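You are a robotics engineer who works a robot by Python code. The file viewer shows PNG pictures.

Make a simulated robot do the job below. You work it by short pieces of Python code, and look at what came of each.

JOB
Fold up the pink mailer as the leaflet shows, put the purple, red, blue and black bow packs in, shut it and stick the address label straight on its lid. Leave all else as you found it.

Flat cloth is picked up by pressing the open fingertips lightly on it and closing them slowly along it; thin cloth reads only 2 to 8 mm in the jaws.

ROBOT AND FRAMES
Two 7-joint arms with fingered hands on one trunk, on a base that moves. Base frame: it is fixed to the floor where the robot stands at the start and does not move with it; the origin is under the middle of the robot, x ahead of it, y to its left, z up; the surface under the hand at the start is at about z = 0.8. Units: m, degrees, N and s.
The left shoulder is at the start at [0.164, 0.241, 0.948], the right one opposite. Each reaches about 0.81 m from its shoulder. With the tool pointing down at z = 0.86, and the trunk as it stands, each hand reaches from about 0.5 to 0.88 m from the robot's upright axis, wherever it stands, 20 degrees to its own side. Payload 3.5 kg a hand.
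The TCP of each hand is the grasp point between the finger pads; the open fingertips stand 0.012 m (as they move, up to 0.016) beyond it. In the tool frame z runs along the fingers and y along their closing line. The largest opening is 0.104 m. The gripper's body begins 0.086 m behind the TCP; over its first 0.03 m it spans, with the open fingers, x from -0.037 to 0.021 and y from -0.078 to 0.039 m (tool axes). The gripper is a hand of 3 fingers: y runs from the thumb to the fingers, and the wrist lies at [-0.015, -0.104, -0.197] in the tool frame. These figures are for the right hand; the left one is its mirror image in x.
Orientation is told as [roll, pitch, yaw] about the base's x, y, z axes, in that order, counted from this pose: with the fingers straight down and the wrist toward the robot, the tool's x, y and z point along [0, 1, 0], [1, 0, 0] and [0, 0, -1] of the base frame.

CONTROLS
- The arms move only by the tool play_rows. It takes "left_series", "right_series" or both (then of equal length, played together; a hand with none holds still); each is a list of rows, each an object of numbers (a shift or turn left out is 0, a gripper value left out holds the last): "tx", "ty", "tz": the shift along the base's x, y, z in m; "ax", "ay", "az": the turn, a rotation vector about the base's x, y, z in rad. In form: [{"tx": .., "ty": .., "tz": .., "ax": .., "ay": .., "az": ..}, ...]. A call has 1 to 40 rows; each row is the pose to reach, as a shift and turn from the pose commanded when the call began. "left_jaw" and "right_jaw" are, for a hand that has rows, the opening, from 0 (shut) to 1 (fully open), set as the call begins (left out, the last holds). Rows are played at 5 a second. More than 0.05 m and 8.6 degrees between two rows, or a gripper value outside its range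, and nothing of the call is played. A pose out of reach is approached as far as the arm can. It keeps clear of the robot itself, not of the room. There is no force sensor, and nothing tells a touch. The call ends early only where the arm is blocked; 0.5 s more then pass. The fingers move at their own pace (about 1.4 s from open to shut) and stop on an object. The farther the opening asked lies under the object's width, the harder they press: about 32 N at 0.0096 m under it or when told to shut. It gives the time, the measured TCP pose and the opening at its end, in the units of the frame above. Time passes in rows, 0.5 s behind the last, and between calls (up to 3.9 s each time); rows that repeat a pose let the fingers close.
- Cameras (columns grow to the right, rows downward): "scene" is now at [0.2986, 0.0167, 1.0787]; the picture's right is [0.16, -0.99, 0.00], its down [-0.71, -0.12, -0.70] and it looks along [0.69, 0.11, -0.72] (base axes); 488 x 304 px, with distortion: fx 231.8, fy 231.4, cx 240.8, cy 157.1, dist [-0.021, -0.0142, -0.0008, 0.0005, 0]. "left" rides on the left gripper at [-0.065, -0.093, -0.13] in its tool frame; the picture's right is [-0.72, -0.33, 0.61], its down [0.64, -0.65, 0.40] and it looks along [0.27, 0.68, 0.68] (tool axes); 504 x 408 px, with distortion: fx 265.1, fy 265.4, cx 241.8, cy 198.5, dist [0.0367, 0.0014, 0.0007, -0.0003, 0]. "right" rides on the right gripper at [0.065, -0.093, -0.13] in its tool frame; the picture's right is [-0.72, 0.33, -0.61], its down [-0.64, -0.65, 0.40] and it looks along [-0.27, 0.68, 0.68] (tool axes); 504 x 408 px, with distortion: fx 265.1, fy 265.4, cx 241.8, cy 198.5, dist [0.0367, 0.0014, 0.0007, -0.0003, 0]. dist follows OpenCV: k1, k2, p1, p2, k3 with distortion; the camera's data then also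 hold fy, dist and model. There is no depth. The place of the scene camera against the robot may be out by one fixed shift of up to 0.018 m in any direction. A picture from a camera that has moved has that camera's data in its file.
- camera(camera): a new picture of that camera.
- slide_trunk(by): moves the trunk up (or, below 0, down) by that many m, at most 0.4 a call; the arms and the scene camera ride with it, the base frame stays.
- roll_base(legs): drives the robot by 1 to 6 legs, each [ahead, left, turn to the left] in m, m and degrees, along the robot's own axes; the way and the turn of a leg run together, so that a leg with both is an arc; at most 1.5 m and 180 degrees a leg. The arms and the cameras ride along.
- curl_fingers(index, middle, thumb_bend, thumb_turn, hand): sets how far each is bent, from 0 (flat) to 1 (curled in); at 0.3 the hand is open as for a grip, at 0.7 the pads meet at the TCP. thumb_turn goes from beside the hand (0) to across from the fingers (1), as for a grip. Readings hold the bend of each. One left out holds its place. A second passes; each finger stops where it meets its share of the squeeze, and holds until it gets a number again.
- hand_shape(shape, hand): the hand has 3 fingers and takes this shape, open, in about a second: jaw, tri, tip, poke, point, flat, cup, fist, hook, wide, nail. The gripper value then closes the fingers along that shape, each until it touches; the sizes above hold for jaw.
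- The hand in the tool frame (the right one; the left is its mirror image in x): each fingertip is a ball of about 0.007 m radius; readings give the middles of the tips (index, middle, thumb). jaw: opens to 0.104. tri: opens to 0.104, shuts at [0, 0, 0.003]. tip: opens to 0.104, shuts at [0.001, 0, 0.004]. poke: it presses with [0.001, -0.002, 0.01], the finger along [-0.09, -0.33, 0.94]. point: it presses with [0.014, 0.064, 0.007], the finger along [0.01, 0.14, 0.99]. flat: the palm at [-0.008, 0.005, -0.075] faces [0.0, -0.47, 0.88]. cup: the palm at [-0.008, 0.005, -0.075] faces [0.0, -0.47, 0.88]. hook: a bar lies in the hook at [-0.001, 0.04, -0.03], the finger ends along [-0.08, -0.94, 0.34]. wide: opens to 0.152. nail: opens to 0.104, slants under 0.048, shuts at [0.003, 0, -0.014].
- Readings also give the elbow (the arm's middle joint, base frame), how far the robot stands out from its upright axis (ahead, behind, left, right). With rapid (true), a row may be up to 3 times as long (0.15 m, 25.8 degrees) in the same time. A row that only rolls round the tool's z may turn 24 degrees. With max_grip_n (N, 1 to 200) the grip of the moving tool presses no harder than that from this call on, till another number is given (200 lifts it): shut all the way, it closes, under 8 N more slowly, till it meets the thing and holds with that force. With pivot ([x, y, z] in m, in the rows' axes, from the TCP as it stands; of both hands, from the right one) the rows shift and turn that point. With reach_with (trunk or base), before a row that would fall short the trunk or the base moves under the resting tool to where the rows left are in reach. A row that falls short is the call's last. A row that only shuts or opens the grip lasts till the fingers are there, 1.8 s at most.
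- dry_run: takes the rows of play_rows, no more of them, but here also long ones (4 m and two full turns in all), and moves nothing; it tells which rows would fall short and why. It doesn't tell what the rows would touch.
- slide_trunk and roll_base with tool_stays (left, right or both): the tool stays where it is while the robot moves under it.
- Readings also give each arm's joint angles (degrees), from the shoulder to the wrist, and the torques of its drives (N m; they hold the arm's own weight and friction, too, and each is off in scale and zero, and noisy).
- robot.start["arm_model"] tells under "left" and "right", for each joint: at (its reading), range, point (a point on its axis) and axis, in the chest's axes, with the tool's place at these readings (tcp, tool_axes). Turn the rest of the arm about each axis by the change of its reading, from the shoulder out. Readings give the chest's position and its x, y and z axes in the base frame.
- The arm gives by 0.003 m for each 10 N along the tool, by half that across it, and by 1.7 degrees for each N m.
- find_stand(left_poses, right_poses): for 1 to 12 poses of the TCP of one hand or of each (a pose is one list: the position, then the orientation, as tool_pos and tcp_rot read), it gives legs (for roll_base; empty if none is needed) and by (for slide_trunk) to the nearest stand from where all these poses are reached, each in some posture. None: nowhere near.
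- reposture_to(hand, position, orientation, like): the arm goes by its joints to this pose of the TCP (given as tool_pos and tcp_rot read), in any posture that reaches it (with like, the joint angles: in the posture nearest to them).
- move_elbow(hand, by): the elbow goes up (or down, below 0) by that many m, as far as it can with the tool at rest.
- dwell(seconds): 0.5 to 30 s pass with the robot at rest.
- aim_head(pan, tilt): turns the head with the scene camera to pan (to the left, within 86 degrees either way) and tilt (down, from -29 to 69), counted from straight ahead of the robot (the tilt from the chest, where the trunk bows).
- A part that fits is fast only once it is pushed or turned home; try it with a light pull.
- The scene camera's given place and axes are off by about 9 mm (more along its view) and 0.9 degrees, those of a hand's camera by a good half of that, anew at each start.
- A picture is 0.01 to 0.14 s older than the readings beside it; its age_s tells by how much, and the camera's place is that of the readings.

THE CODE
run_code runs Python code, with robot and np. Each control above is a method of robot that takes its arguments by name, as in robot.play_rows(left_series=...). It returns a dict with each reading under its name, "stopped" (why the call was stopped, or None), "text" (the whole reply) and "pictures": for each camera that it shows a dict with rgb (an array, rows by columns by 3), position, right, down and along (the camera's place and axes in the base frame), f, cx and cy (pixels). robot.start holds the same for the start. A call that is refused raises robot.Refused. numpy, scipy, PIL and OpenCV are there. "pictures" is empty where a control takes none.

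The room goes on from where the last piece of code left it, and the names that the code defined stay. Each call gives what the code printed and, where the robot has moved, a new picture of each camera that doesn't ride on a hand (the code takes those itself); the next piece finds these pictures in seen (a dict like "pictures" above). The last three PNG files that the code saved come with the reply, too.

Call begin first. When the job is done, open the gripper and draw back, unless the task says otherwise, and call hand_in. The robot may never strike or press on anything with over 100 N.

Request:
begin()

```text
The code runs in /workdir/runs/start0.
time: 0.0
left_tool_pos: [0.408, 0.277, 1.0421]
left_tcp_rot: [0.0, -0.1, 0.0]
left_finger_gap: 0.1035
left_shape: jaw
left_bend: [0.3, 0.3, 0.3, 0.97]
left_fingertips: [[-0.0058, 0.058, 0.003], [0.011, 0.0583, 0.0038], [0.0004, -0.059, 0.003]]
left_joint angles: [154.5, 64.3, -61.6, 123.0, 110.0, -115.2, 63.7]
left_joint torques: [4.95, -4.28, 2.82, -2.74, -0.51, 0.35, 0.0]
left_elbow: [0.2715, 0.502, 1.0578]
right_tool_pos: [0.5542, -0.0846, 1.0834]
right_tcp_rot: [0.1, 0.0, 0.0]
right_finger_gap: 0.1035
right_shape: jaw
right_bend: [0.3, 0.3, 0.3, 0.97]
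right_fingertips: [[0.0065, 0.058, 0.0028], [-0.0109, 0.0588, 0.0046], [0.0002, -0.0588, 0.0017]]
right_joint angles: [144.2, 19.3, -62.0, 86.9, 81.5, -115.2, 64.1]
right_joint torques: [10.94, 0.21, 4.0, -1.61, -0.46, 0.26, 0.05]
right_elbow: [0.4122, -0.3184, 1.1081]
trunk travel left (down, up): [-0.05, 0.704]
robot x, y, heading: [0.0004, -0.0013, 0.2]
stands out: [0.631, 0.24, 0.573, 0.39]
chest position: [0.1457, 0.0003, 0.9554]
chest axes: [[0.9141, 0.0, -0.4054], [0.0, 1.0, 0.0], [0.4054, 0.0, 0.9141]]
head pan, tilt: [9.4, 45.7]
at 0 s; pictures: scene
```

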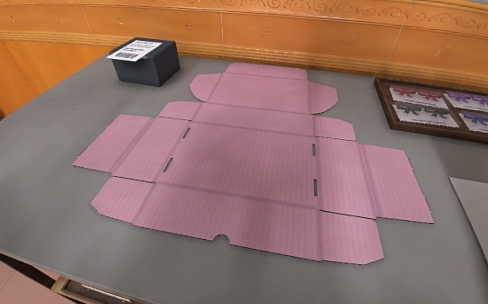

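```python
from PIL import Image
import json
print({k:v for k,v in robot.start.items() if k not in ('pictures',)})
def save(p,name,scale=2):
    im=Image.fromarray(p['rgb']); im=im.resize((im.width*scale,im.height*scale),Image.LANCZOS); im.save(name)
P={}
r=robot.aim_head(pan=-30,tilt=45)
print(r['text'])
P['a']=r['pictures'].get('scene') or robot.camera(camera='scene')['pictures']['scene']
save(P['a'],'a.png',3)
print({k:v for k,v in P['a'].items() if k!='rgb'})
```

```text
{'stopped': None, 'text': 'time: 0.0\nleft_tool_pos: [0.408, 0.277, 1.0421]\nleft_tcp_rot: [0.0, -0.1, 0.0]\nleft_finger_gap: 0.1035\nleft_shape: jaw\nleft_bend: [0.3, 0.3, 0.3, 0.97]\nleft_fingertips: [[-0.0058, 0.058, 0.003], [0.011, 0.0583, 0.0038], [0.0004, -0.059, 0.003]]\nleft_joint angles: [154.5, 64.3, -61.6, 123.0, 110.0, -115.2, 63.7]\nleft_joint torques: [4.95, -4.28, 2.82, -2.74, -0.51, 0.35, 0.0]\nleft_elbow: [0.2715, 0.502, 1.0578]\nright_tool_pos: [0.5542, -0.0846, 1.0834]\nright_tcp_rot: [0.1, 0.0, 0.0]\nright_finger_gap: 0.1035\nright_shape: jaw\nright_bend: [0.3, 0.3, 0.3, 0.97]\nright_fingertips: [[0.0065, 0.058, 0.0028], [-0.0109, 0.0588, 0.0046], [0.0002, -0.0588, 0.0017]]\nright_joint angles: [144.2, 19.3, -62.0, 86.9, 81.5, -115.2, 64.1]\nright_joint torques: [10.94, 0.21, 4.0, -1.61, -0.46, 0.26, 0.05]\nright_elbow: [0.4122, -0.3184, 1.1081]\ntrunk travel left (down, up): [-0.05, 0.704]\nrobot x, y, heading: [0.0004, -0.0013, 0.2]\nstands out: [0.631, 0.24, 0.573, 0.39]\nchest position: [0.1457, 0.0003, 0.9554]\nchest axes: [[0.9141, 0.0, -0.4054], [0.0, 1.0, 0.0], [0.4054, 0.0, 0.9141]]\nhead pan, tilt: [9.4, 45.7]', 'time': 0.0, 'left_tool_pos': [0.408, 0.277, 1.0421], 'left_tcp_rot': [0.0, -0.1, 0.0], 'left_finger_gap': 0.1035, 'left_shape': 'jaw', 'left_bend': [0.3, 0.3, 0.3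, 0.97], 'left_fingertips': [[-0.0058, 0.058, 0.003], [0.011, 0.0583, 0.0038], [0.0004, -0.059, 0.003]], 'left_joint angles': [154.5, 64.3, -61.6, 123.0, 110.0, -115.2, 63.7], 'left_joint torques': [4.95, -4.28, 2.82, -2.74, -0.51, 0.35, 0.0], 'left_elbow': [0.2715, 0.502, 1.0578], 'right_tool_pos': [0.5542, -0.0846, 1.0834], 'right_tcp_rot': [0.1, 0.0, 0.0], 'right_finger_gap': 0.1035, 'right_shape': 'jaw', 'right_bend': [0.3, 0.3, 0.3, 0.97], 'right_fingertips': [[0.0065, 0.058, 0.0028], [-0.0109, 0.0588, 0.0046], [0.0002, -0.0588, 0.0017]], 'right_joint angles': [144.2, 19.3, -62.0, 86.9, 81.5, -115.2, 64.1], 'right_joint torques': [10.94, 0.21, 4.0, -1.61, -0.46, 0.26, 0.05], 'right_elbow': [0.4122, -0.3184, 1.1081], 'trunk travel left (down, up)': [-0.05, 0.704], 'robot x, y, heading': [0.0004, -0.0013, 0.2], 'stands out': [0.631, 0.24, 0.573, 0.39], 'chest position': [0.1457, 0.0003, 0.9554], 'chest axes': [[0.9141, 0.0, -0.4054], [0.0, 1.0, 0.0], [0.4054, 0.0, 0.9141]], 'head pan, tilt': [9.4, 45.7], 'arm_model': {'left': {'at': [154.54, 64.27, -61.57, 123.05, 109.98, -115.17, 63.68], 'range': [[-66.0, 170.0], [-23.0, 147.0], [-147.0, 147.0], [2.0, 144.0], [-164.0, 164.0], [-115.0, 115.0], [-172.0, 172.0]], 'point': [[0.02, 0.1735, 0.0], [0.02, 0.2405, 0.0], [0.0369, 0.322, 0.0355], [0.0737, 0.5013, 0.1446], [0.0611, 0.4447, 0.2181], [0.0277, 0.2911, 0.3237], [0.0757, 0.2911, 0.2969]], 'axis': [[0.0, -1.0, 0.0], [-0.9028, 0.0, 0.43], [-0.1866, -0.9009, -0.3919], [0.9784, -0.2067, 0.0091], [0.1766, 0.8112, -0.5574], [-0.4356, -0.4434, -0.7833], [-0.8739, 0.0, 0.486]], 'slides': [False, False, False, False, False, False, False], 'tcp': [0.2031, 0.276, 0.1857], 'tool_axes': [[0.0, 1.0, -0.0001], [0.9141, 0.0001, 0.4055], [0.4055, 0.0, -0.9141]]}, 'right': {'at': [144.17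, 19.28, -62.01, 86.93, 81.51, -115.16, 64.13], 'range': [[-66.0, 170.0], [-23.0, 147.0], [-147.0, 147.0], [2.0, 144.0], [-164.0, 164.0], [-115.0, 115.0], [-172.0, 172.0]], 'point': [[0.02, -0.1735, 0.0], [0.02, -0.2405, 0.0], [0.07, -0.2704, 0.0692], [0.1806, -0.3162, 0.2455], [0.1808, -0.2543, 0.3158], [0.1467, -0.1001, 0.4202], [0.1948, -0.1001, 0.3934]], 'axis': [[0.0, -1.0, 0.0], [0.8108, 0.0, -0.5854], [0.5526, -0.3302, 0.7653], [-0.8067, -0.4429, 0.3913], [-0.1799, 0.8147, 0.5513], [0.4377, -0.4357, 0.7865], [0.8738, 0.0, -0.4862]], 'slides': [False, False, False, False, False, False, False], 'tcp': [0.3221, -0.085, 0.2821], 'tool_axes': [[-0.0004, 1.0, -0.0006], [0.9142, 0.0006, 0.4053], [0.4053, -0.0004, -0.9142]]}}}
time: 1.5
left_tool_pos: [0.408, 0.277, 1.0421]
left_tcp_rot: [0.0, -0.1, 0.0]
left_finger_gap: 0.1035
left_shape: jaw
left_bend: [0.3, 0.3, 0.3, 0.97]
left_fingertips: [[-0.0058, 0.058, 0.003], [0.011, 0.0583, 0.0038], [0.0004, -0.059, 0.003]]
left_joint angles: [154.5, 64.3, -61.6, 123.0, 110.0, -115.2, 63.7]
left_joint torques: [5.09, -4.21, 2.78, -2.87, -0.49, 0.34, 0.0]
left_elbow: [0.2715, 0.502, 1.0578]
right_tool_pos: [0.5542, -0.0846, 1.0834]
right_tcp_rot: [0.1, 0.0, 0.0]
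right_finger_gap: 0.1035
right_shape: jaw
right_bend: [0.3, 0.3, 0.3, 0.97]
right_fingertips: [[0.0065, 0.058, 0.0028], [-0.0109, 0.0588, 0.0046], [0.0002, -0.0588, 0.0017]]
right_joint angles: [144.2, 19.3, -62.0, 86.9, 81.5, -115.2, 64.1]
right_joint torques: [10.98, 0.19, 4.07, -1.68, -0.47, 0.24, 0.03]
right_elbow: [0.4122, -0.3184, 1.1081]
trunk travel left (down, up): [-0.05, 0.704]
robot x, y, heading: [0.0004, -0.0013, 0.2]
stands out: [0.631, 0.24, 0.573, 0.39]
chest position: [0.1458, 0.0003, 0.9554]
chest axes: [[0.9141, 0.0, -0.4054], [0.0, 1.0, 0.0], [0.4054, 0.0, 0.9141]]
head pan, tilt: [-29.9, 45.0]
{'position': array([ 0.2871, -0.0514,  1.08  ]), 'right': array([-0.4988, -0.8667,  0.    ]), 'down': array([-0.6128,  0.3527, -0.7072]), 'along': array([ 0.6129, -0.3527, -0.7071]), 'f': 231.8, 'cx': 240.8, 'cy': 157.1, 'fy': 231.4, 'dist': array([-0.021 , -0.0142, -0.0008,  0.0005,  0.    ]), 'model': 'radial', 'age_s': 0.032}
at 1 s; pictures: scene, a.png
```

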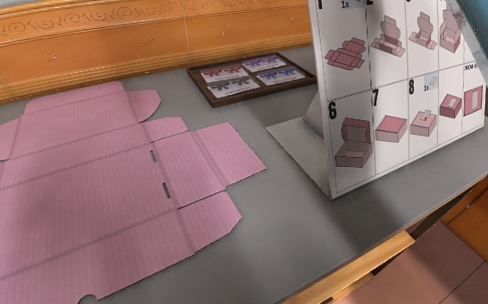

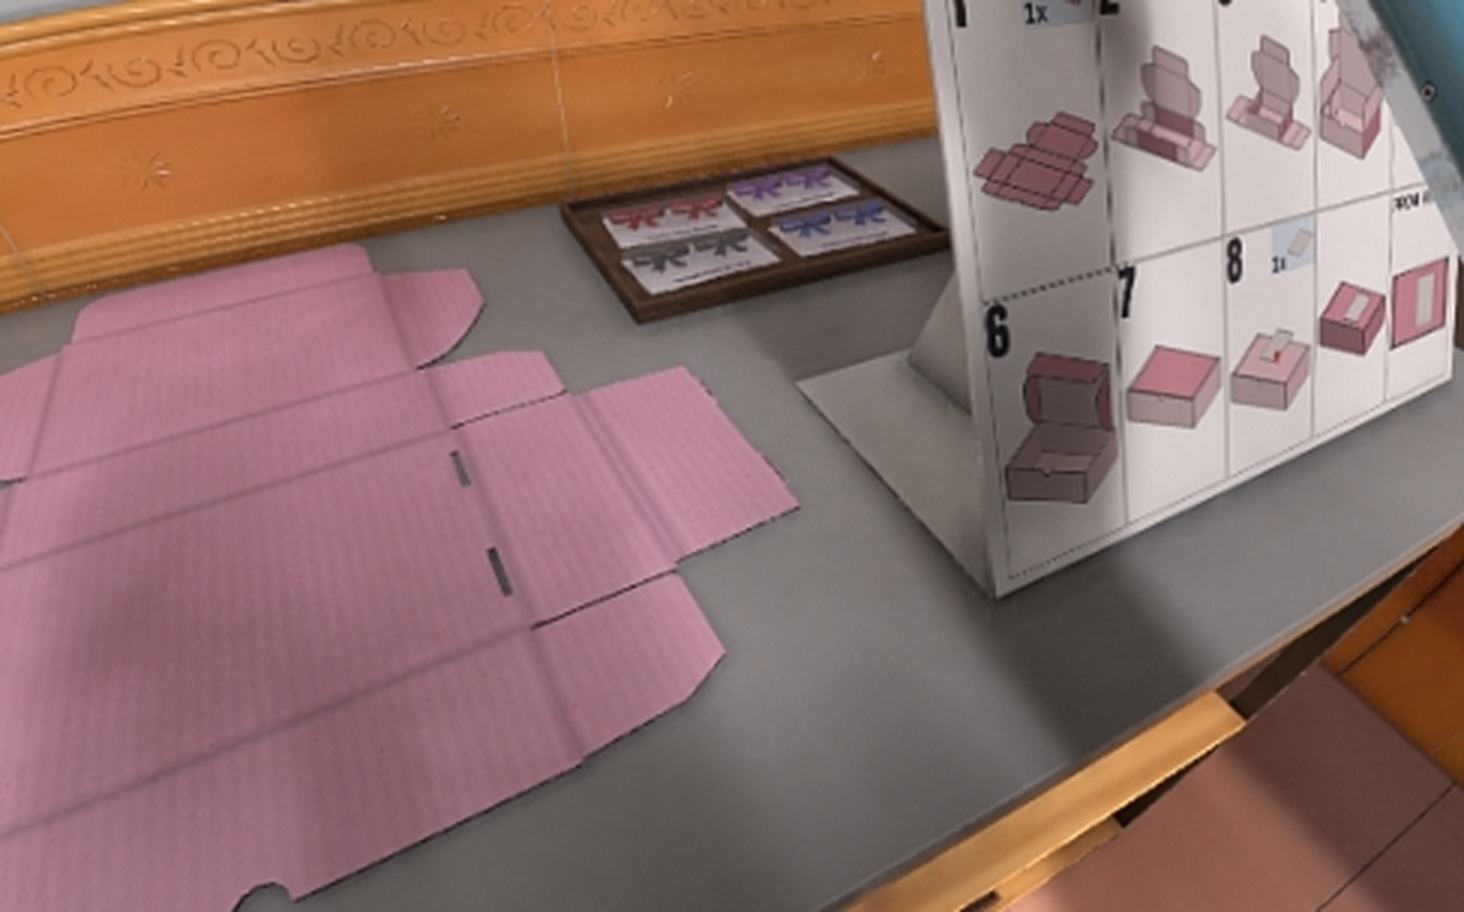

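```python
def cam(c):
    return robot.camera(camera=c)['pictures'][c]
r=robot.aim_head(pan=-45,tilt=25)
P['b']=cam('scene'); save(P['b'],'a.png',3)
P['l']=cam('left'); save(P['l'],'b.png',2)
P['r']=cam('right'); save(P['r'],'c.png',2)
for k in 'lr': print({k:v for k,v in P[k].items() if k!='rgb'})
```

```text
{'position': array([0.3139, 0.2126, 1.1727]), 'right': array([-0.3247, -0.7201, -0.6133]), 'down': array([-0.654 ,  0.6394, -0.4045]), 'along': array([ 0.6833,  0.2698, -0.6784]), 'f': 265.1, 'cx': 241.8, 'cy': 198.5, 'fy': 265.4, 'dist': array([ 0.0367,  0.0014,  0.0007, -0.0003,  0.    ]), 'model': 'radial', 'age_s': 0.046}
{'position': array([ 0.461 , -0.0206,  1.2121]), 'right': array([ 0.3272, -0.7185,  0.6138]), 'down': array([-0.6517, -0.6419, -0.4039]), 'along': array([ 0.6842, -0.2679, -0.6783]), 'f': 265.1, 'cx': 241.8, 'cy': 198.5, 'fy': 265.4, 'dist': array([ 0.0367,  0.0014,  0.0007, -0.0003,  0.    ]), 'model': 'radial', 'age_s': 0.054}
at 3 s; pictures: scene, a.png, b.png, c.png
```

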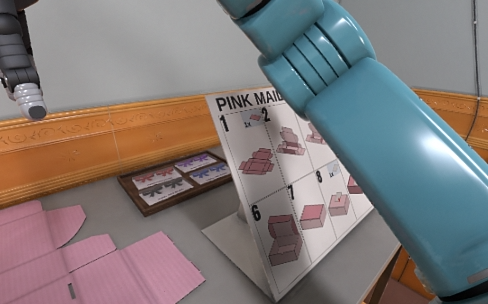

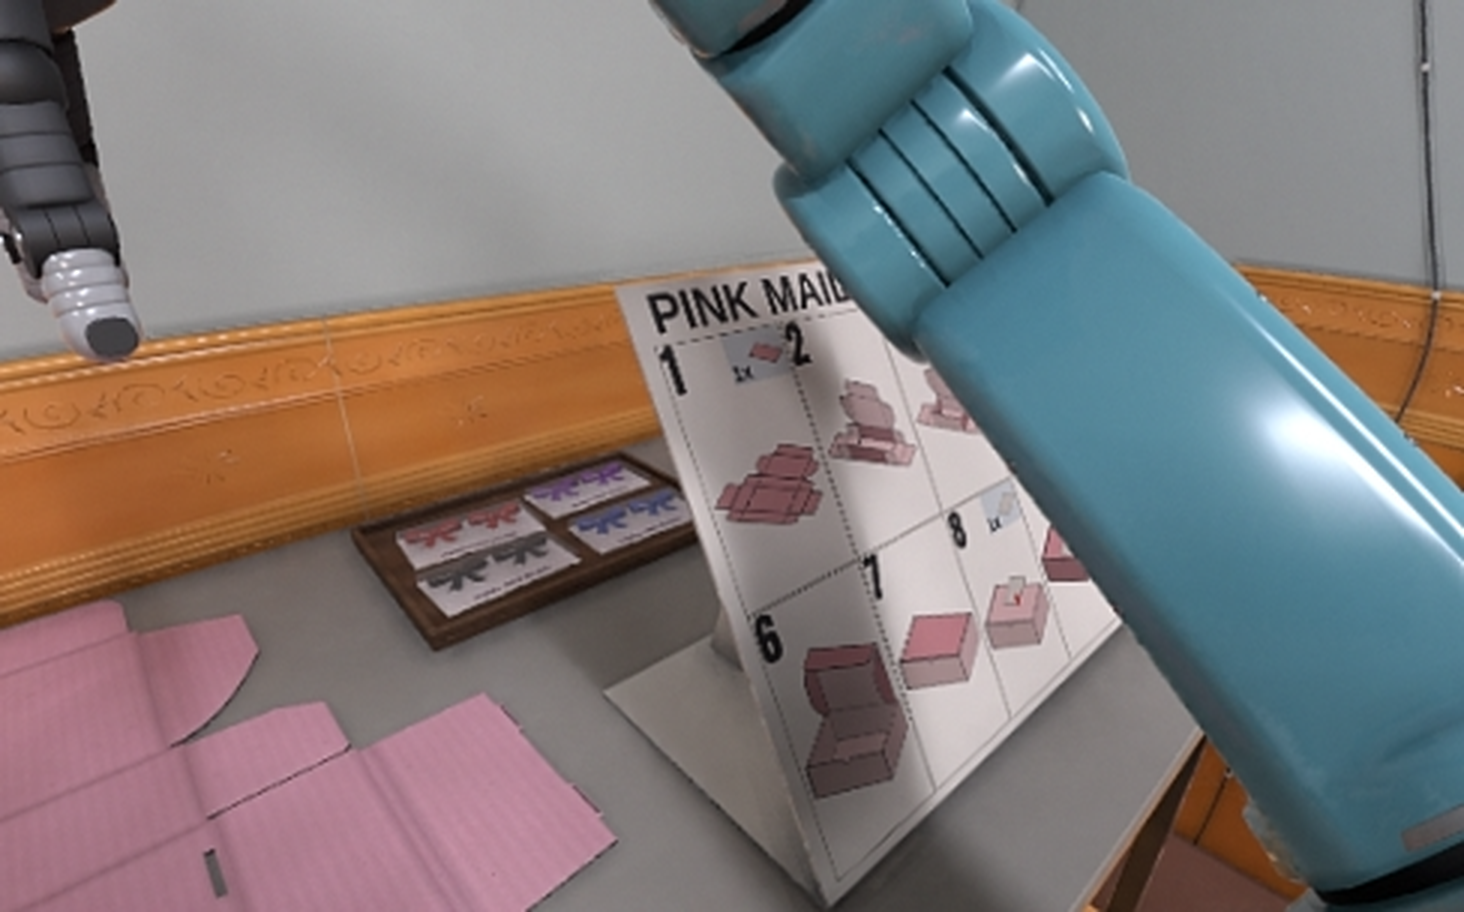

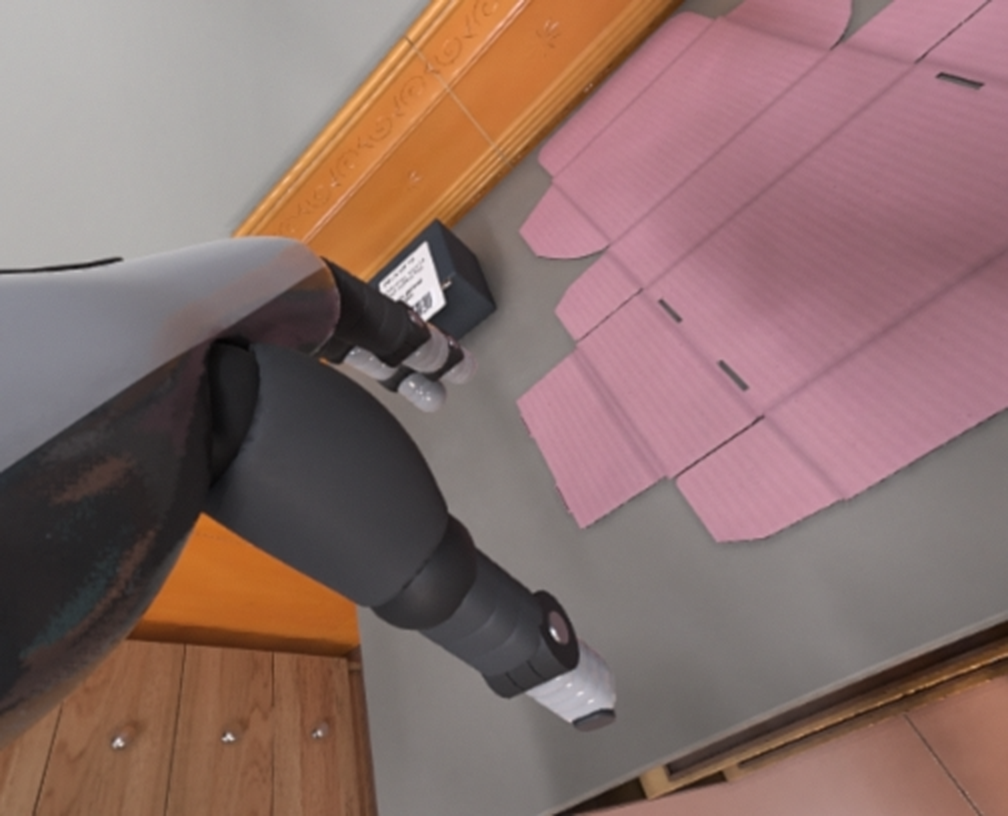

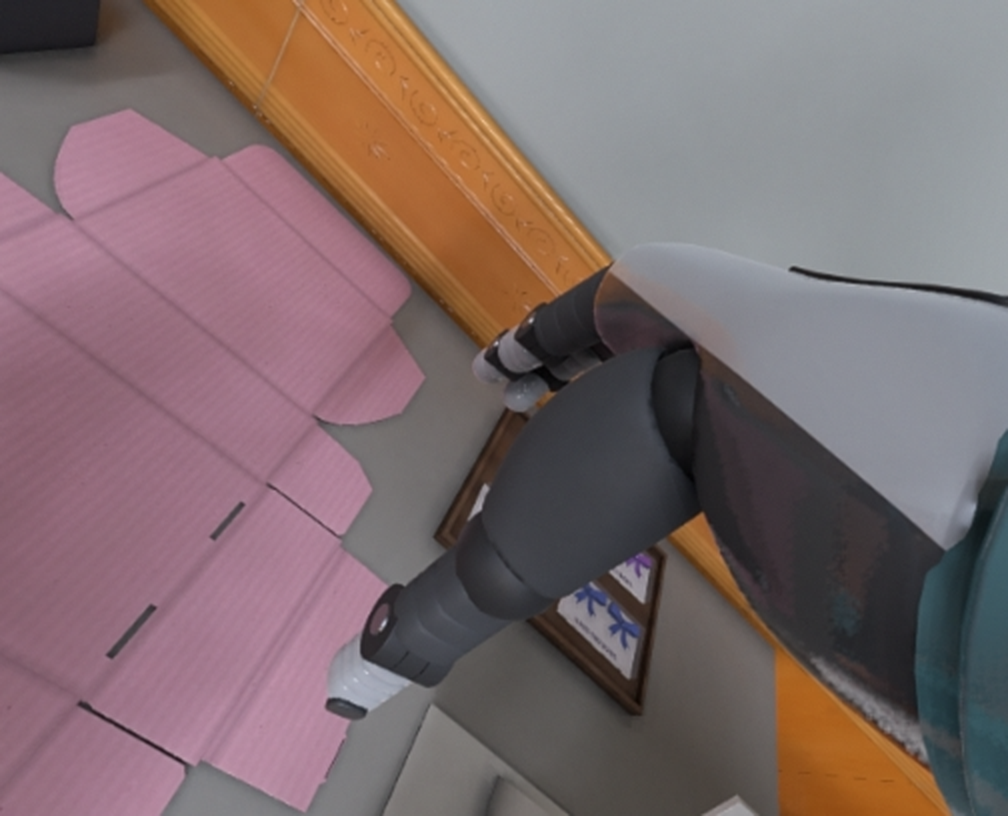

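```python
import cv2
from scipy.spatial.transform import Rotation as Rot
np.set_printoptions(precision=4,suppress=True,linewidth=150)
def Kof(p): return np.array([[p['f'],0,p['cx']],[0,p['fy'],p['cy']],[0,0,1.]])
def Rof(p): return np.array([p['right'],p['down'],p['along']]).T
def ray(p,u,v):
    x=cv2.undistortPoints(np.array([[[u,v]]],float),Kof(p),np.array(p['dist'],float))[0,0]
    d=Rof(p)@np.array([x[0],x[1],1]); return np.array(p['position']),d/np.linalg.norm(d)
def onz(p,u,v,z=0.8):
    o,d=ray(p,u,v); return o+d*(z-o[2])/d[2]
def proj(p,X):
    X=np.atleast_2d(np.array(X,float)); Xc=(X-p['position'])@Rof(p)
    uv,_=cv2.projectPoints(Xc,np.zeros(3),np.zeros(3),Kof(p),np.array(p['dist'],float)); return uv[:,0]
def tri(obs):
    A=np.zeros((3,3));b=np.zeros(3)
    for p,u,v in obs:
        o,d=ray(p,u,v);M=np.eye(3)-np.outer(d,d);A+=M;b+=M@o
    X=np.linalg.solve(A,b)
    return X,[np.round(proj(p,X)[0]-[u,v],1) for p,u,v in obs]
def ortho(p,z,x0,x1,y0,y1,res=0.001):
    # image: up=+x, left=+y
    xs=np.arange(x1,x0,-res); ys=np.arange(y1,y0,-res)
    X,Y=np.meshgrid(xs,ys,indexing='ij')
    pts=np.stack([X.ravel(),Y.ravel(),np.full(X.size,z)],1)
    Xc=(pts-p['position'])@Rof(p)
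    x=Xc[:,0]/Xc[:,2];y=Xc[:,1]/Xc[:,2];k1,k2,p1,p2,k3=p['dist'];r2=x*x+y*y
    f=1+k1*r2+k2*r2*r2
    u=p['f']*(x*f+2*p1*x*y+p2*(r2+2*x*x))+p['cx'];v=p['fy']*(y*f+p1*(r2+2*y*y)+2*p2*x*y)+p['cy']
    bad=(Xc[:,2]<=0)|(r2>2.2);u[bad]=-10
    return cv2.remap(p['rgb'],u.reshape(X.shape).astype('f4'),v.reshape(X.shape).astype('f4'),cv2.INTER_CUBIC)
def ortho_save(p,name,z,x0,x1,y0,y1,res=0.001,step=0.05,marks=()):
    im=np.ascontiguousarray(ortho(p,z,x0,x1,y0,y1,res))
    ov=im.copy()
    for x in np.arange(np.ceil(x0/step)*step,x1,step):
        r=int(round((x1-x)/res)); cv2.line(ov,(0,r),(im.shape[1],r),(255,255,0),1); 
    for y in np.arange(np.ceil(y0/step)*step,y1,step):
        c=int(round((y1-y)/res)); cv2.line(ov,(c,0),(c,im.shape[0]),(255,255,0),1)
    im=cv2.addWeighted(im,0.75,ov,0.25,0)
    for x in np.arange(np.ceil(x0/step)*step,x1,step):
        cv2.putText(im,'%.2f'%x,(2,int(round((x1-x)/res))-2),0,0.4,(0,255,255),1)
    for y in np.arange(np.ceil(y0/step)*step,y1,step):
        cv2.putText(im,'%.2f'%y,(int(round((y1-y)/res))+2,12),0,0.4,(0,255,255),1)
    for m in marks: cv2.circle(im,(int(round((y1-m[1])/res)),int(round((x1-m[0])/res))),3,(0,255,0),1)
    Image.fromarray(im).save(name)
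S0=robot.start['pictures']['scene']
# slot ends
print(tri([(S0,313.5,144),(P['a'],151.5,150.5),(P['r'],121,252),(P['l'],469,38)]))
print(tri([(S0,315.5,196),(P['a'],169,198),(P['r'],55,328)]))
print(tri([(S0,166,171),(P['l'],372.5,194)]))
print(onz(P['a'],332,198))
ortho_save(S0,'a.png',0.8,0.3,1.0,-0.5,0.55)
ortho_save(P['a'],'b.png',0.8,0.2,1.0,-0.8,0.25)
```

```text
(array([ 0.6215, -0.0579,  0.8018]), [array([-1.8, -1.5]), array([-2.8,  0.6]), array([4.8, 3.8]), array([0.8, 2. ])])
(array([ 0.508 , -0.0543,  0.8003]), [array([-2.9, -1.2]), array([-2.6,  1.5]), array([5.6, 4.4])])
(array([0.5219, 0.1765, 0.7944]), [array([ 0.2, -0.3]), array([0.2, 0.4])])
[ 0.3903 -0.264   0.8   ]
at 3 s; pictures: a.png, b.png
```

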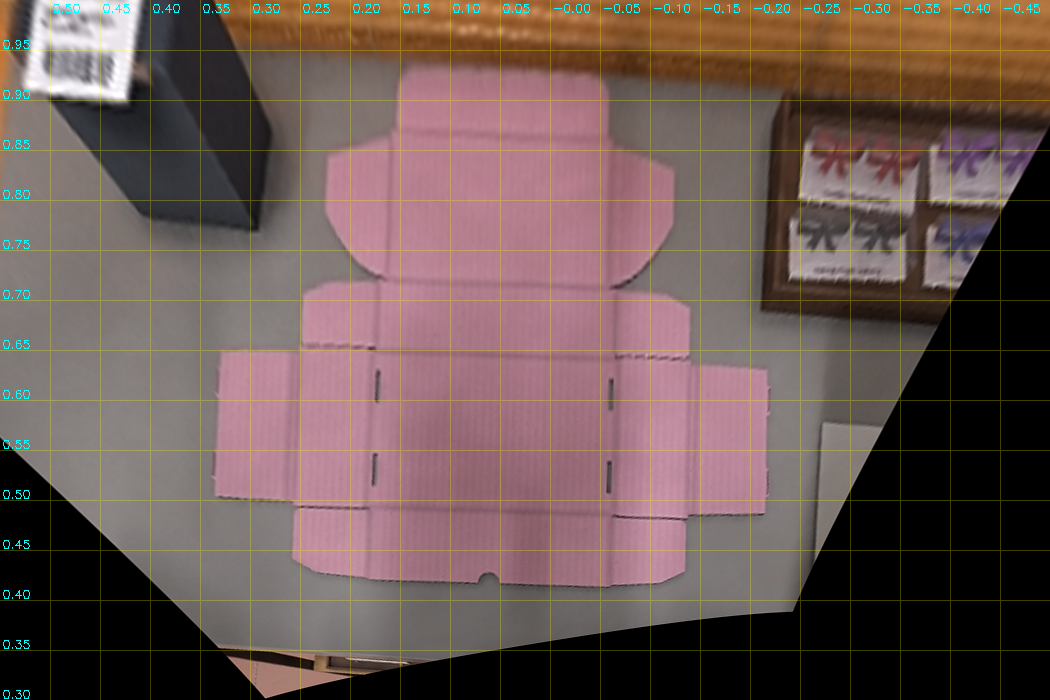

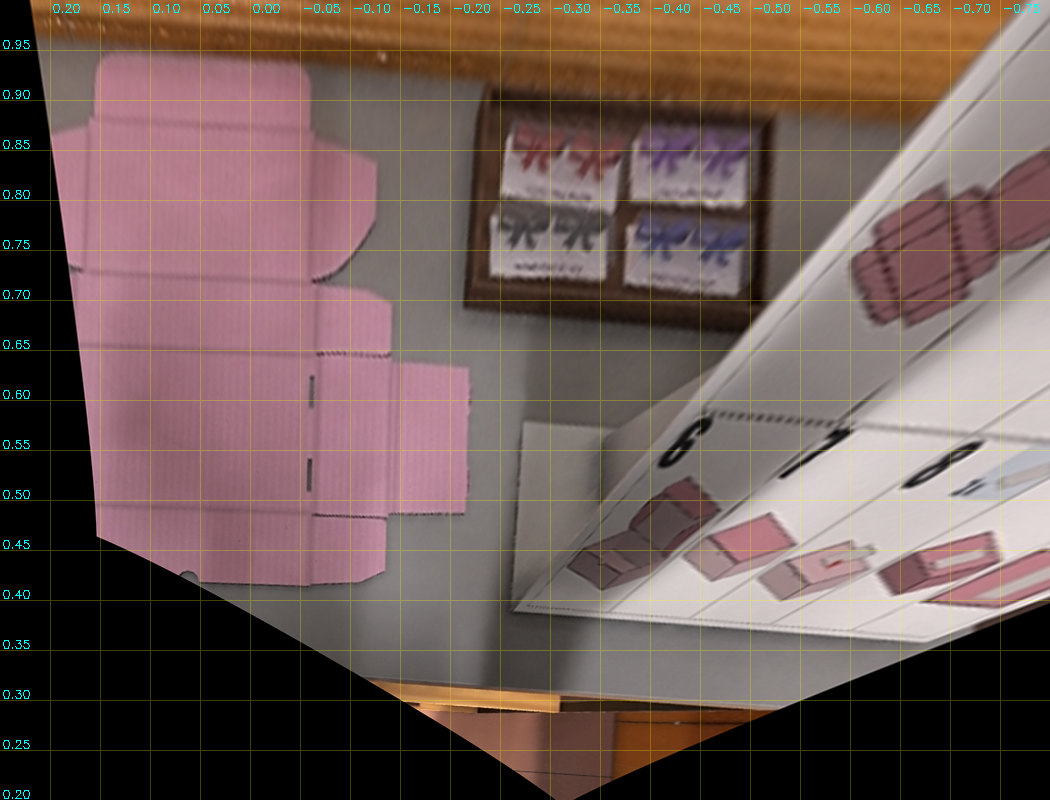

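```python
import time
print(tri([(P['b'],205.5,95),(P['r'],369,399)]))
ims=[]
for pan,tilt in [(-85,50),(85,50),(45,35),(0,69)]:
    robot.aim_head(pan=pan,tilt=tilt); p=cam('scene'); P[(pan,tilt)]=p; ims.append(p['rgb'])
im=np.vstack([np.hstack(ims[:2]),np.hstack(ims[2:])]); Image.fromarray(im).resize((1464,912),Image.LANCZOS).save('a.png')
```

```text
(array([ 0.5419, -0.2722,  1.0586]), [array([-2.9,  4.2]), array([9. , 5.7])])
at 10 s; pictures: scene, a.png
```

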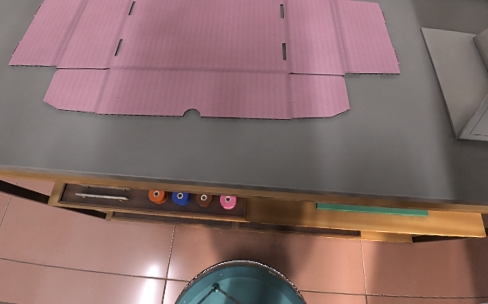

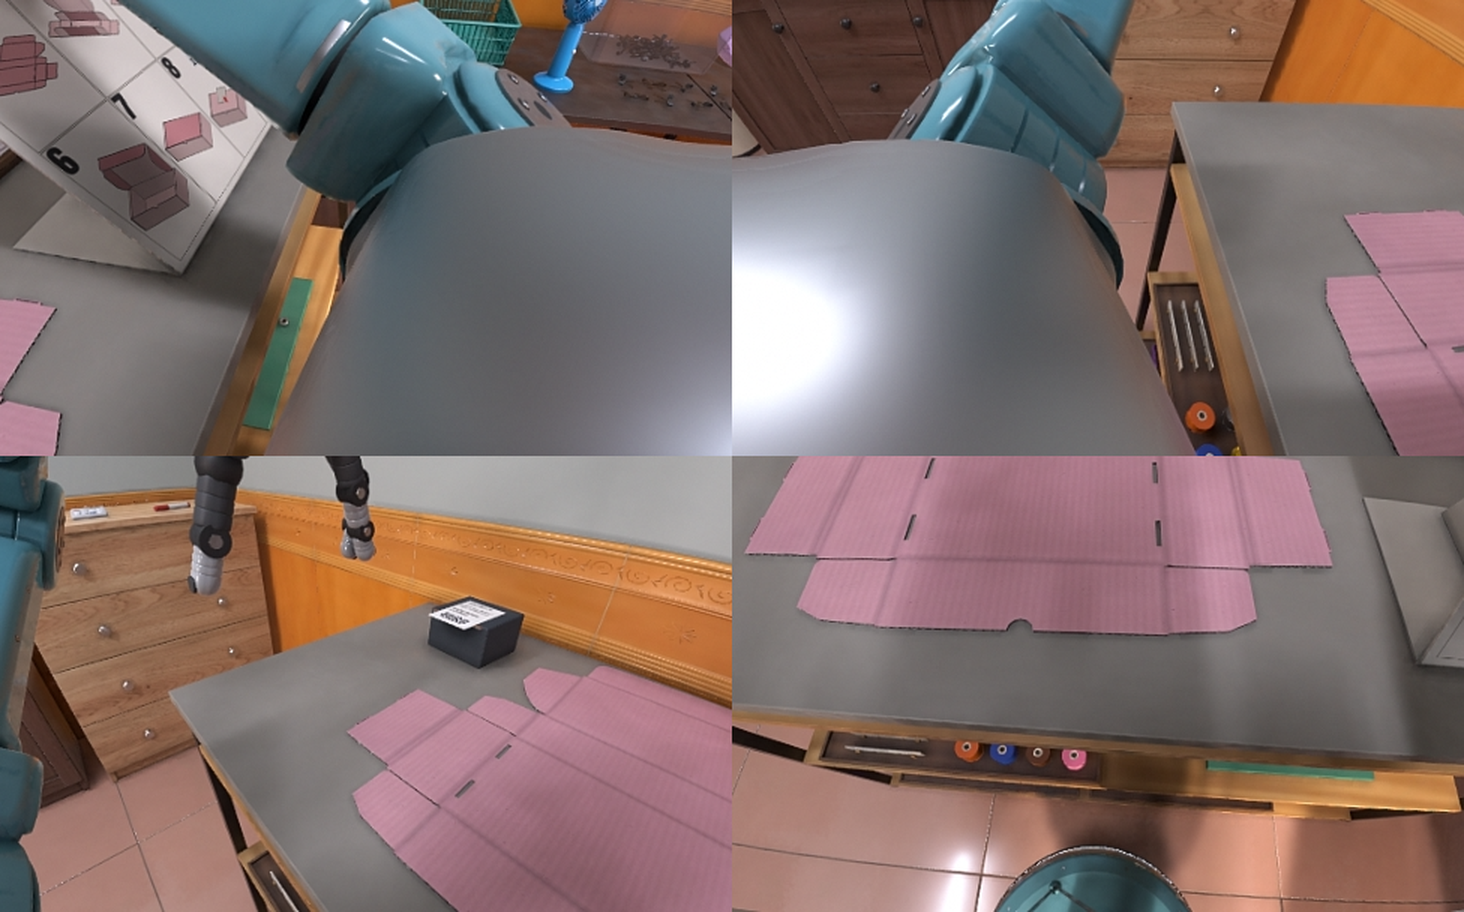

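```python
R0=np.array([[0,1,0],[1,0,0],[0,0,-1.]]).T
def rpy2R(r): return Rot.from_euler('xyz',r,degrees=True).as_matrix()@R0
def R2rpy(R): return Rot.from_matrix(R@R0.T).as_euler('xyz',degrees=True)
CMD={};LAST={}
def upd(r):
    LAST.clear(); LAST.update({k:v for k,v in r.items() if k!='pictures'}); return r
def meas(h): return np.array(LAST[h+'_tool_pos']),rpy2R(LAST[h+'_tcp_rot'])
def sync(hs=('left','right')):
    for h in hs: CMD[h]=meas(h)
def st(hs=('left','right')):
    for h in hs:
        print(h,LAST[h+'_tool_pos'],LAST[h+'_tcp_rot'],'err',np.round((meas(h)[0]-CMD[h][0])*1000,1),'gap',LAST.get(h+'_finger_gap'),'elb',LAST[h+'_elbow'],'q',LAST[h+'_joint angles'])
    print('t',LAST['time'],'stopped',LAST['stopped'])
r=upd(robot.slide_trunk(by=0.2)); print(r['text']); sync()
print(robot.dry_run(right_series=[{'tx':-0.25,'ty':-0.35,'tz':-0.1}])['text'])
```

```text
time: 13.2
left_tool_pos: [0.4073, 0.2751, 1.2414]
left_tcp_rot: [0.0, -0.3, 0.0]
left_finger_gap: 0.1035
left_shape: jaw
left_bend: [0.3, 0.3, 0.3, 0.97]
left_fingertips: [[-0.0058, 0.058, 0.003], [0.011, 0.0583, 0.0038], [0.0004, -0.059, 0.003]]
left_joint angles: [125.2, 57.1, -55.3, 113.3, 93.8, -115.1, 55.1]
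left_joint torques: [7.76, -3.06, 3.73, -1.92, -0.43, 0.35, -0.02]
left_elbow: [0.2431, 0.4804, 1.2438]
right_tool_pos: [0.5547, -0.085, 1.2824]
right_tcp_rot: [0.1, 0.3, 0.0]
right_finger_gap: 0.1035
right_shape: jaw
right_bend: [0.3, 0.3, 0.3, 0.97]
right_fingertips: [[0.0065, 0.058, 0.0028], [-0.0109, 0.0588, 0.0046], [0.0002, -0.0588, 0.0017]]
right_joint angles: [121.7, 9.5, -51.6, 67.2, 59.9, -115.0, 45.7]
right_joint torques: [13.24, 0.05, 3.69, -0.06, -0.32, 0.32, 0.03]
right_elbow: [0.3564, -0.2683, 1.2779]
trunk travel left (down, up): [-0.25, 0.504]
robot x, y, heading: [0.0005, -0.0013, 0.2]
stands out: [0.631, 0.24, 0.556, 0.345]
chest position: [0.0631, 0.0003, 1.1544]
chest axes: [[0.9848, 0.0, -0.1736], [0.0, 1.0, 0.0], [0.1736, 0.0, 0.9848]]
head pan, tilt: [0.0, 68.7]
every row is in reach
right fingertips at the last pose, as now bent (base frame): [[0.363, -0.429, 1.18], [0.364, -0.446, 1.179], [0.246, -0.435, 1.181]]
at 13 s; pictures: scene
```

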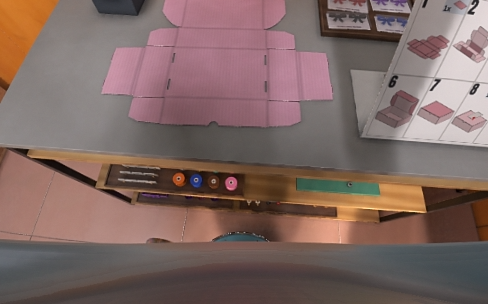

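```python
def rows_for(h,wps,ns):
    p0,Rc=CMD[h]; out=[]; pa,Ra=p0,Rc
    for (pb,Rb),n in zip(wps,ns):
        rv=Rot.from_matrix(Rb@Ra.T).as_rotvec()
        for i in range(1,n+1):
            t=i/n; out.append((pa+(pb-pa)*t,Rot.from_rotvec(rv*t).as_matrix()@Ra))
        pa,Ra=pb,Rb
    return out
def torow(h,p,R):
    p0,Rc=CMD[h]; d=p-p0; a=Rot.from_matrix(R@Rc.T).as_rotvec()
    return dict(tx=float(d[0]),ty=float(d[1]),tz=float(d[2]),ax=float(a[0]),ay=float(a[1]),az=float(a[2]))
def norm_wps(h,w):
    if isinstance(w,tuple): w=[w]
    out=[];pp,RR=CMD[h]
    for p,R in w:
        p=pp if p is None else np.array(p,float)
        R=RR if R is None else np.array(R,float)
        if R.shape==(3,): R=rpy2R(R)
        out.append((p,R)); pp,RR=p,R
    return out
def plan(L=None,R=None,v=0.03,w=7.0):
    W={h:norm_wps(h,x) for h,x in (('left',L),('right',R)) if x is not None}
    m=max(len(x) for x in W.values())
    for h in W: W[h]=W[h]+[W[h][-1]]*(m-len(W[h]))
    ns=[]
    for i in range(m):
        n=1
        for h in W:
            pa,Ra=CMD[h] if i==0 else W[h][i-1]; pb,Rb=W[h][i]
            n=max(n,int(np.ceil(np.linalg.norm(pb-pa)/v-1e-6)),int(np.ceil(np.degrees(Rot.from_matrix(Rb@Ra.T).magnitude())/w-1e-6)))
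        ns.append(n)
    return {h:rows_for(h,W[h],ns) for h in W}
def go(L=None,R=None,v=0.03,w=7.0,lj=None,rj=None,hold=0,quiet=False,**kw):
    S=plan(L,R,v,w)
    for h in S: S[h]=S[h]+[S[h][-1]]*hold
    n=len(next(iter(S.values())))
    for i in range(0,n,40):
        a={h+'_series':[torow(h,*x) for x in S[h][i:i+40]] for h in S}
        if lj is not None and i==0: a['left_jaw']=lj
        if rj is not None and i==0: a['right_jaw']=rj
        r=upd(robot.play_rows(**a,**kw))
        for h in S: CMD[h]=S[h][i:i+40][-1]
        extra=[l for l in r['text'].split('\n') if ':' not in l or l.split(':')[0] not in r]
        if extra: print('NOTE',extra)
        if r['stopped']:
            print('STOPPED',r['stopped']); st(list(S)); sync(list(S)); return False
    if not quiet: st(list(S))
    return True
def dry(L=None,R=None,v=0.05,w=20):
    S=plan(L,R,v,w)
    t=robot.dry_run(**{h+'_series':[torow(h,*x) for x in S[h][:40]] for h in S})['text']
    return '\n'.join(l for l in t.split('\n') if 'fingertips' not in l)
print(dry(R=[([0.42,-0.35,1.28],None),([0.29,-0.52,1.2],[0,0,-20]),([0.29,-0.52,1.08],[0,0,-20])]))
```

```text
right hand would fall short: row 10, 11, 12 (row 10: joint 1, 6 at its end (1 is at the shoulder); short by 0.034 m and 3.0 degrees; another posture of the arm reaches the last pose; with reach_with the robot looks for a place from which the rows are in reach)
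at 13 s; pictures: scene
```

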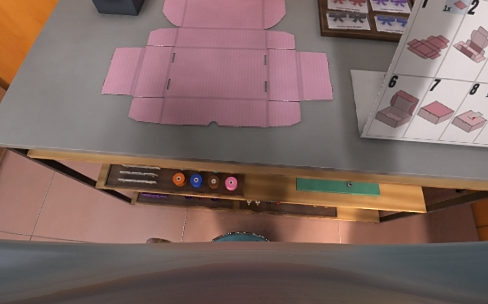

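```python
path=[([0.44,-0.35,1.28],[0,-15,0]),([0.32,-0.52,1.2],[0,-20,-15]),([0.32,-0.52,1.04],[0,-20,-15])]
t=dry(R=path); print(t)
if 'every row' in t:
    go(R=path,v=0.04)
    p=cam('right'); P['leaf1']=p; save(p,'a.png',3)
```

```text
every row is in reach
right [0.3208, -0.5192, 1.0386] [0.0, -20.4, -14.8] err [ 0.8  0.8 -1.4] gap 0.1038 elb [-0.0843, -0.4688, 1.0486] q [131.2, 135.9, -91.8, 137.5, 74.1, -64.7, 16.0]
t 17.4 stopped None
at 17 s; pictures: scene, a.png
```

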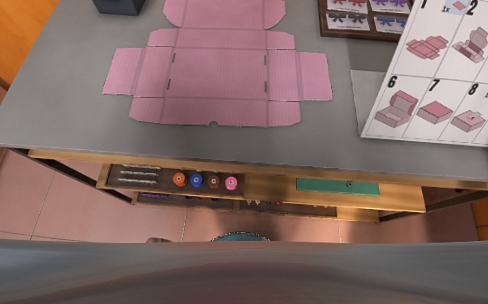

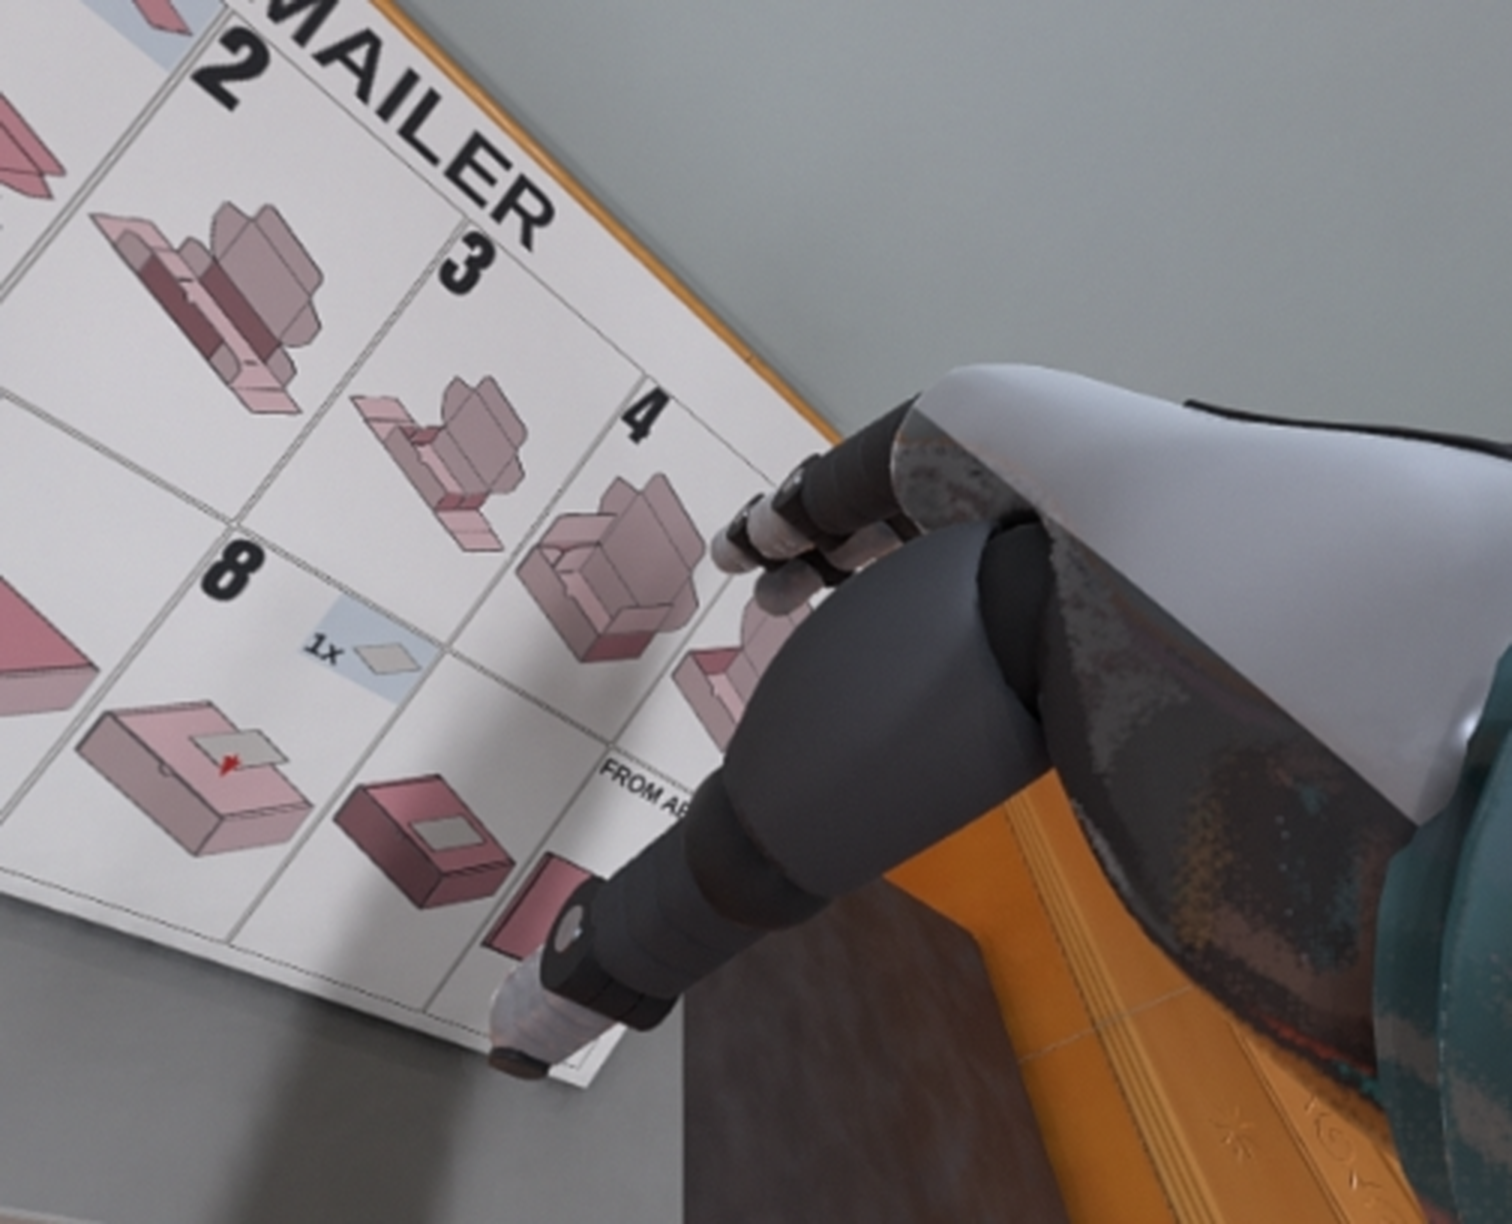

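```python
def planeview(p,O,U,V,w,h,res):
    a=np.arange(0,w,res);b=np.arange(0,h,res);A,B=np.meshgrid(a,b)
    pts=np.array(O)+A.reshape(-1,1)*np.array(U)+B.reshape(-1,1)*np.array(V)
    Xc=(pts-p['position'])@Rof(p)
    x=Xc[:,0]/Xc[:,2];y=Xc[:,1]/Xc[:,2];k1,k2,p1,p2,k3=p['dist'];r2=x*x+y*y
    f=1+k1*r2+k2*r2*r2
    u=p['f']*(x*f+2*p1*x*y+p2*(r2+2*x*x))+p['cx'];v=p['fy']*(y*f+p1*(r2+2*y*y)+2*p2*x*y)+p['cy']
    bad=(Xc[:,2]<=0)|(r2>2.2);u[bad]=-10
    return cv2.remap(p['rgb'],u.reshape(A.shape).astype('f4'),v.reshape(A.shape).astype('f4'),cv2.INTER_CUBIC)
U=np.array([-0.06,-1,0]);U/=np.linalg.norm(U);V=np.array([-0.14,0.008,-0.26]);V/=np.linalg.norm(V)
def leaf(p,n): Image.fromarray(planeview(p,[0.545,-0.25,1.08],U,V,0.46,0.34,0.00033)).save(n)
go(R=([0.36,-0.66,1.02],[0,-20,-10]))
P['leaf2']=cam('right'); leaf(P['leaf2'],'a.png')
go(R=([0.35,-0.46,1.0],[0,-20,0]))
P['leaf3']=cam('right'); leaf(P['leaf3'],'b.png')
```

```text
right [0.3593, -0.6588, 1.0216] [0.0, -20.6, -10.0] err [-0.7  1.2  1.6] gap 0.1038 elb [-0.0326, -0.5112, 1.0678] q [133.5, 122.7, -98.8, 99.3, 89.9, -56.5, -16.6]
t 18.9 stopped None
right [0.3494, -0.4575, 1.0003] [0.0, -20.4, 0.0] err [-0.6  2.5  0.3] gap 0.1038 elb [-0.076, -0.475, 1.0473] q [132.4, 134.7, -105.5, 140.0, 74.8, -55.5, 7.5]
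t 20.9 stopped None
at 21 s; pictures: scene, a.png, b.png
```

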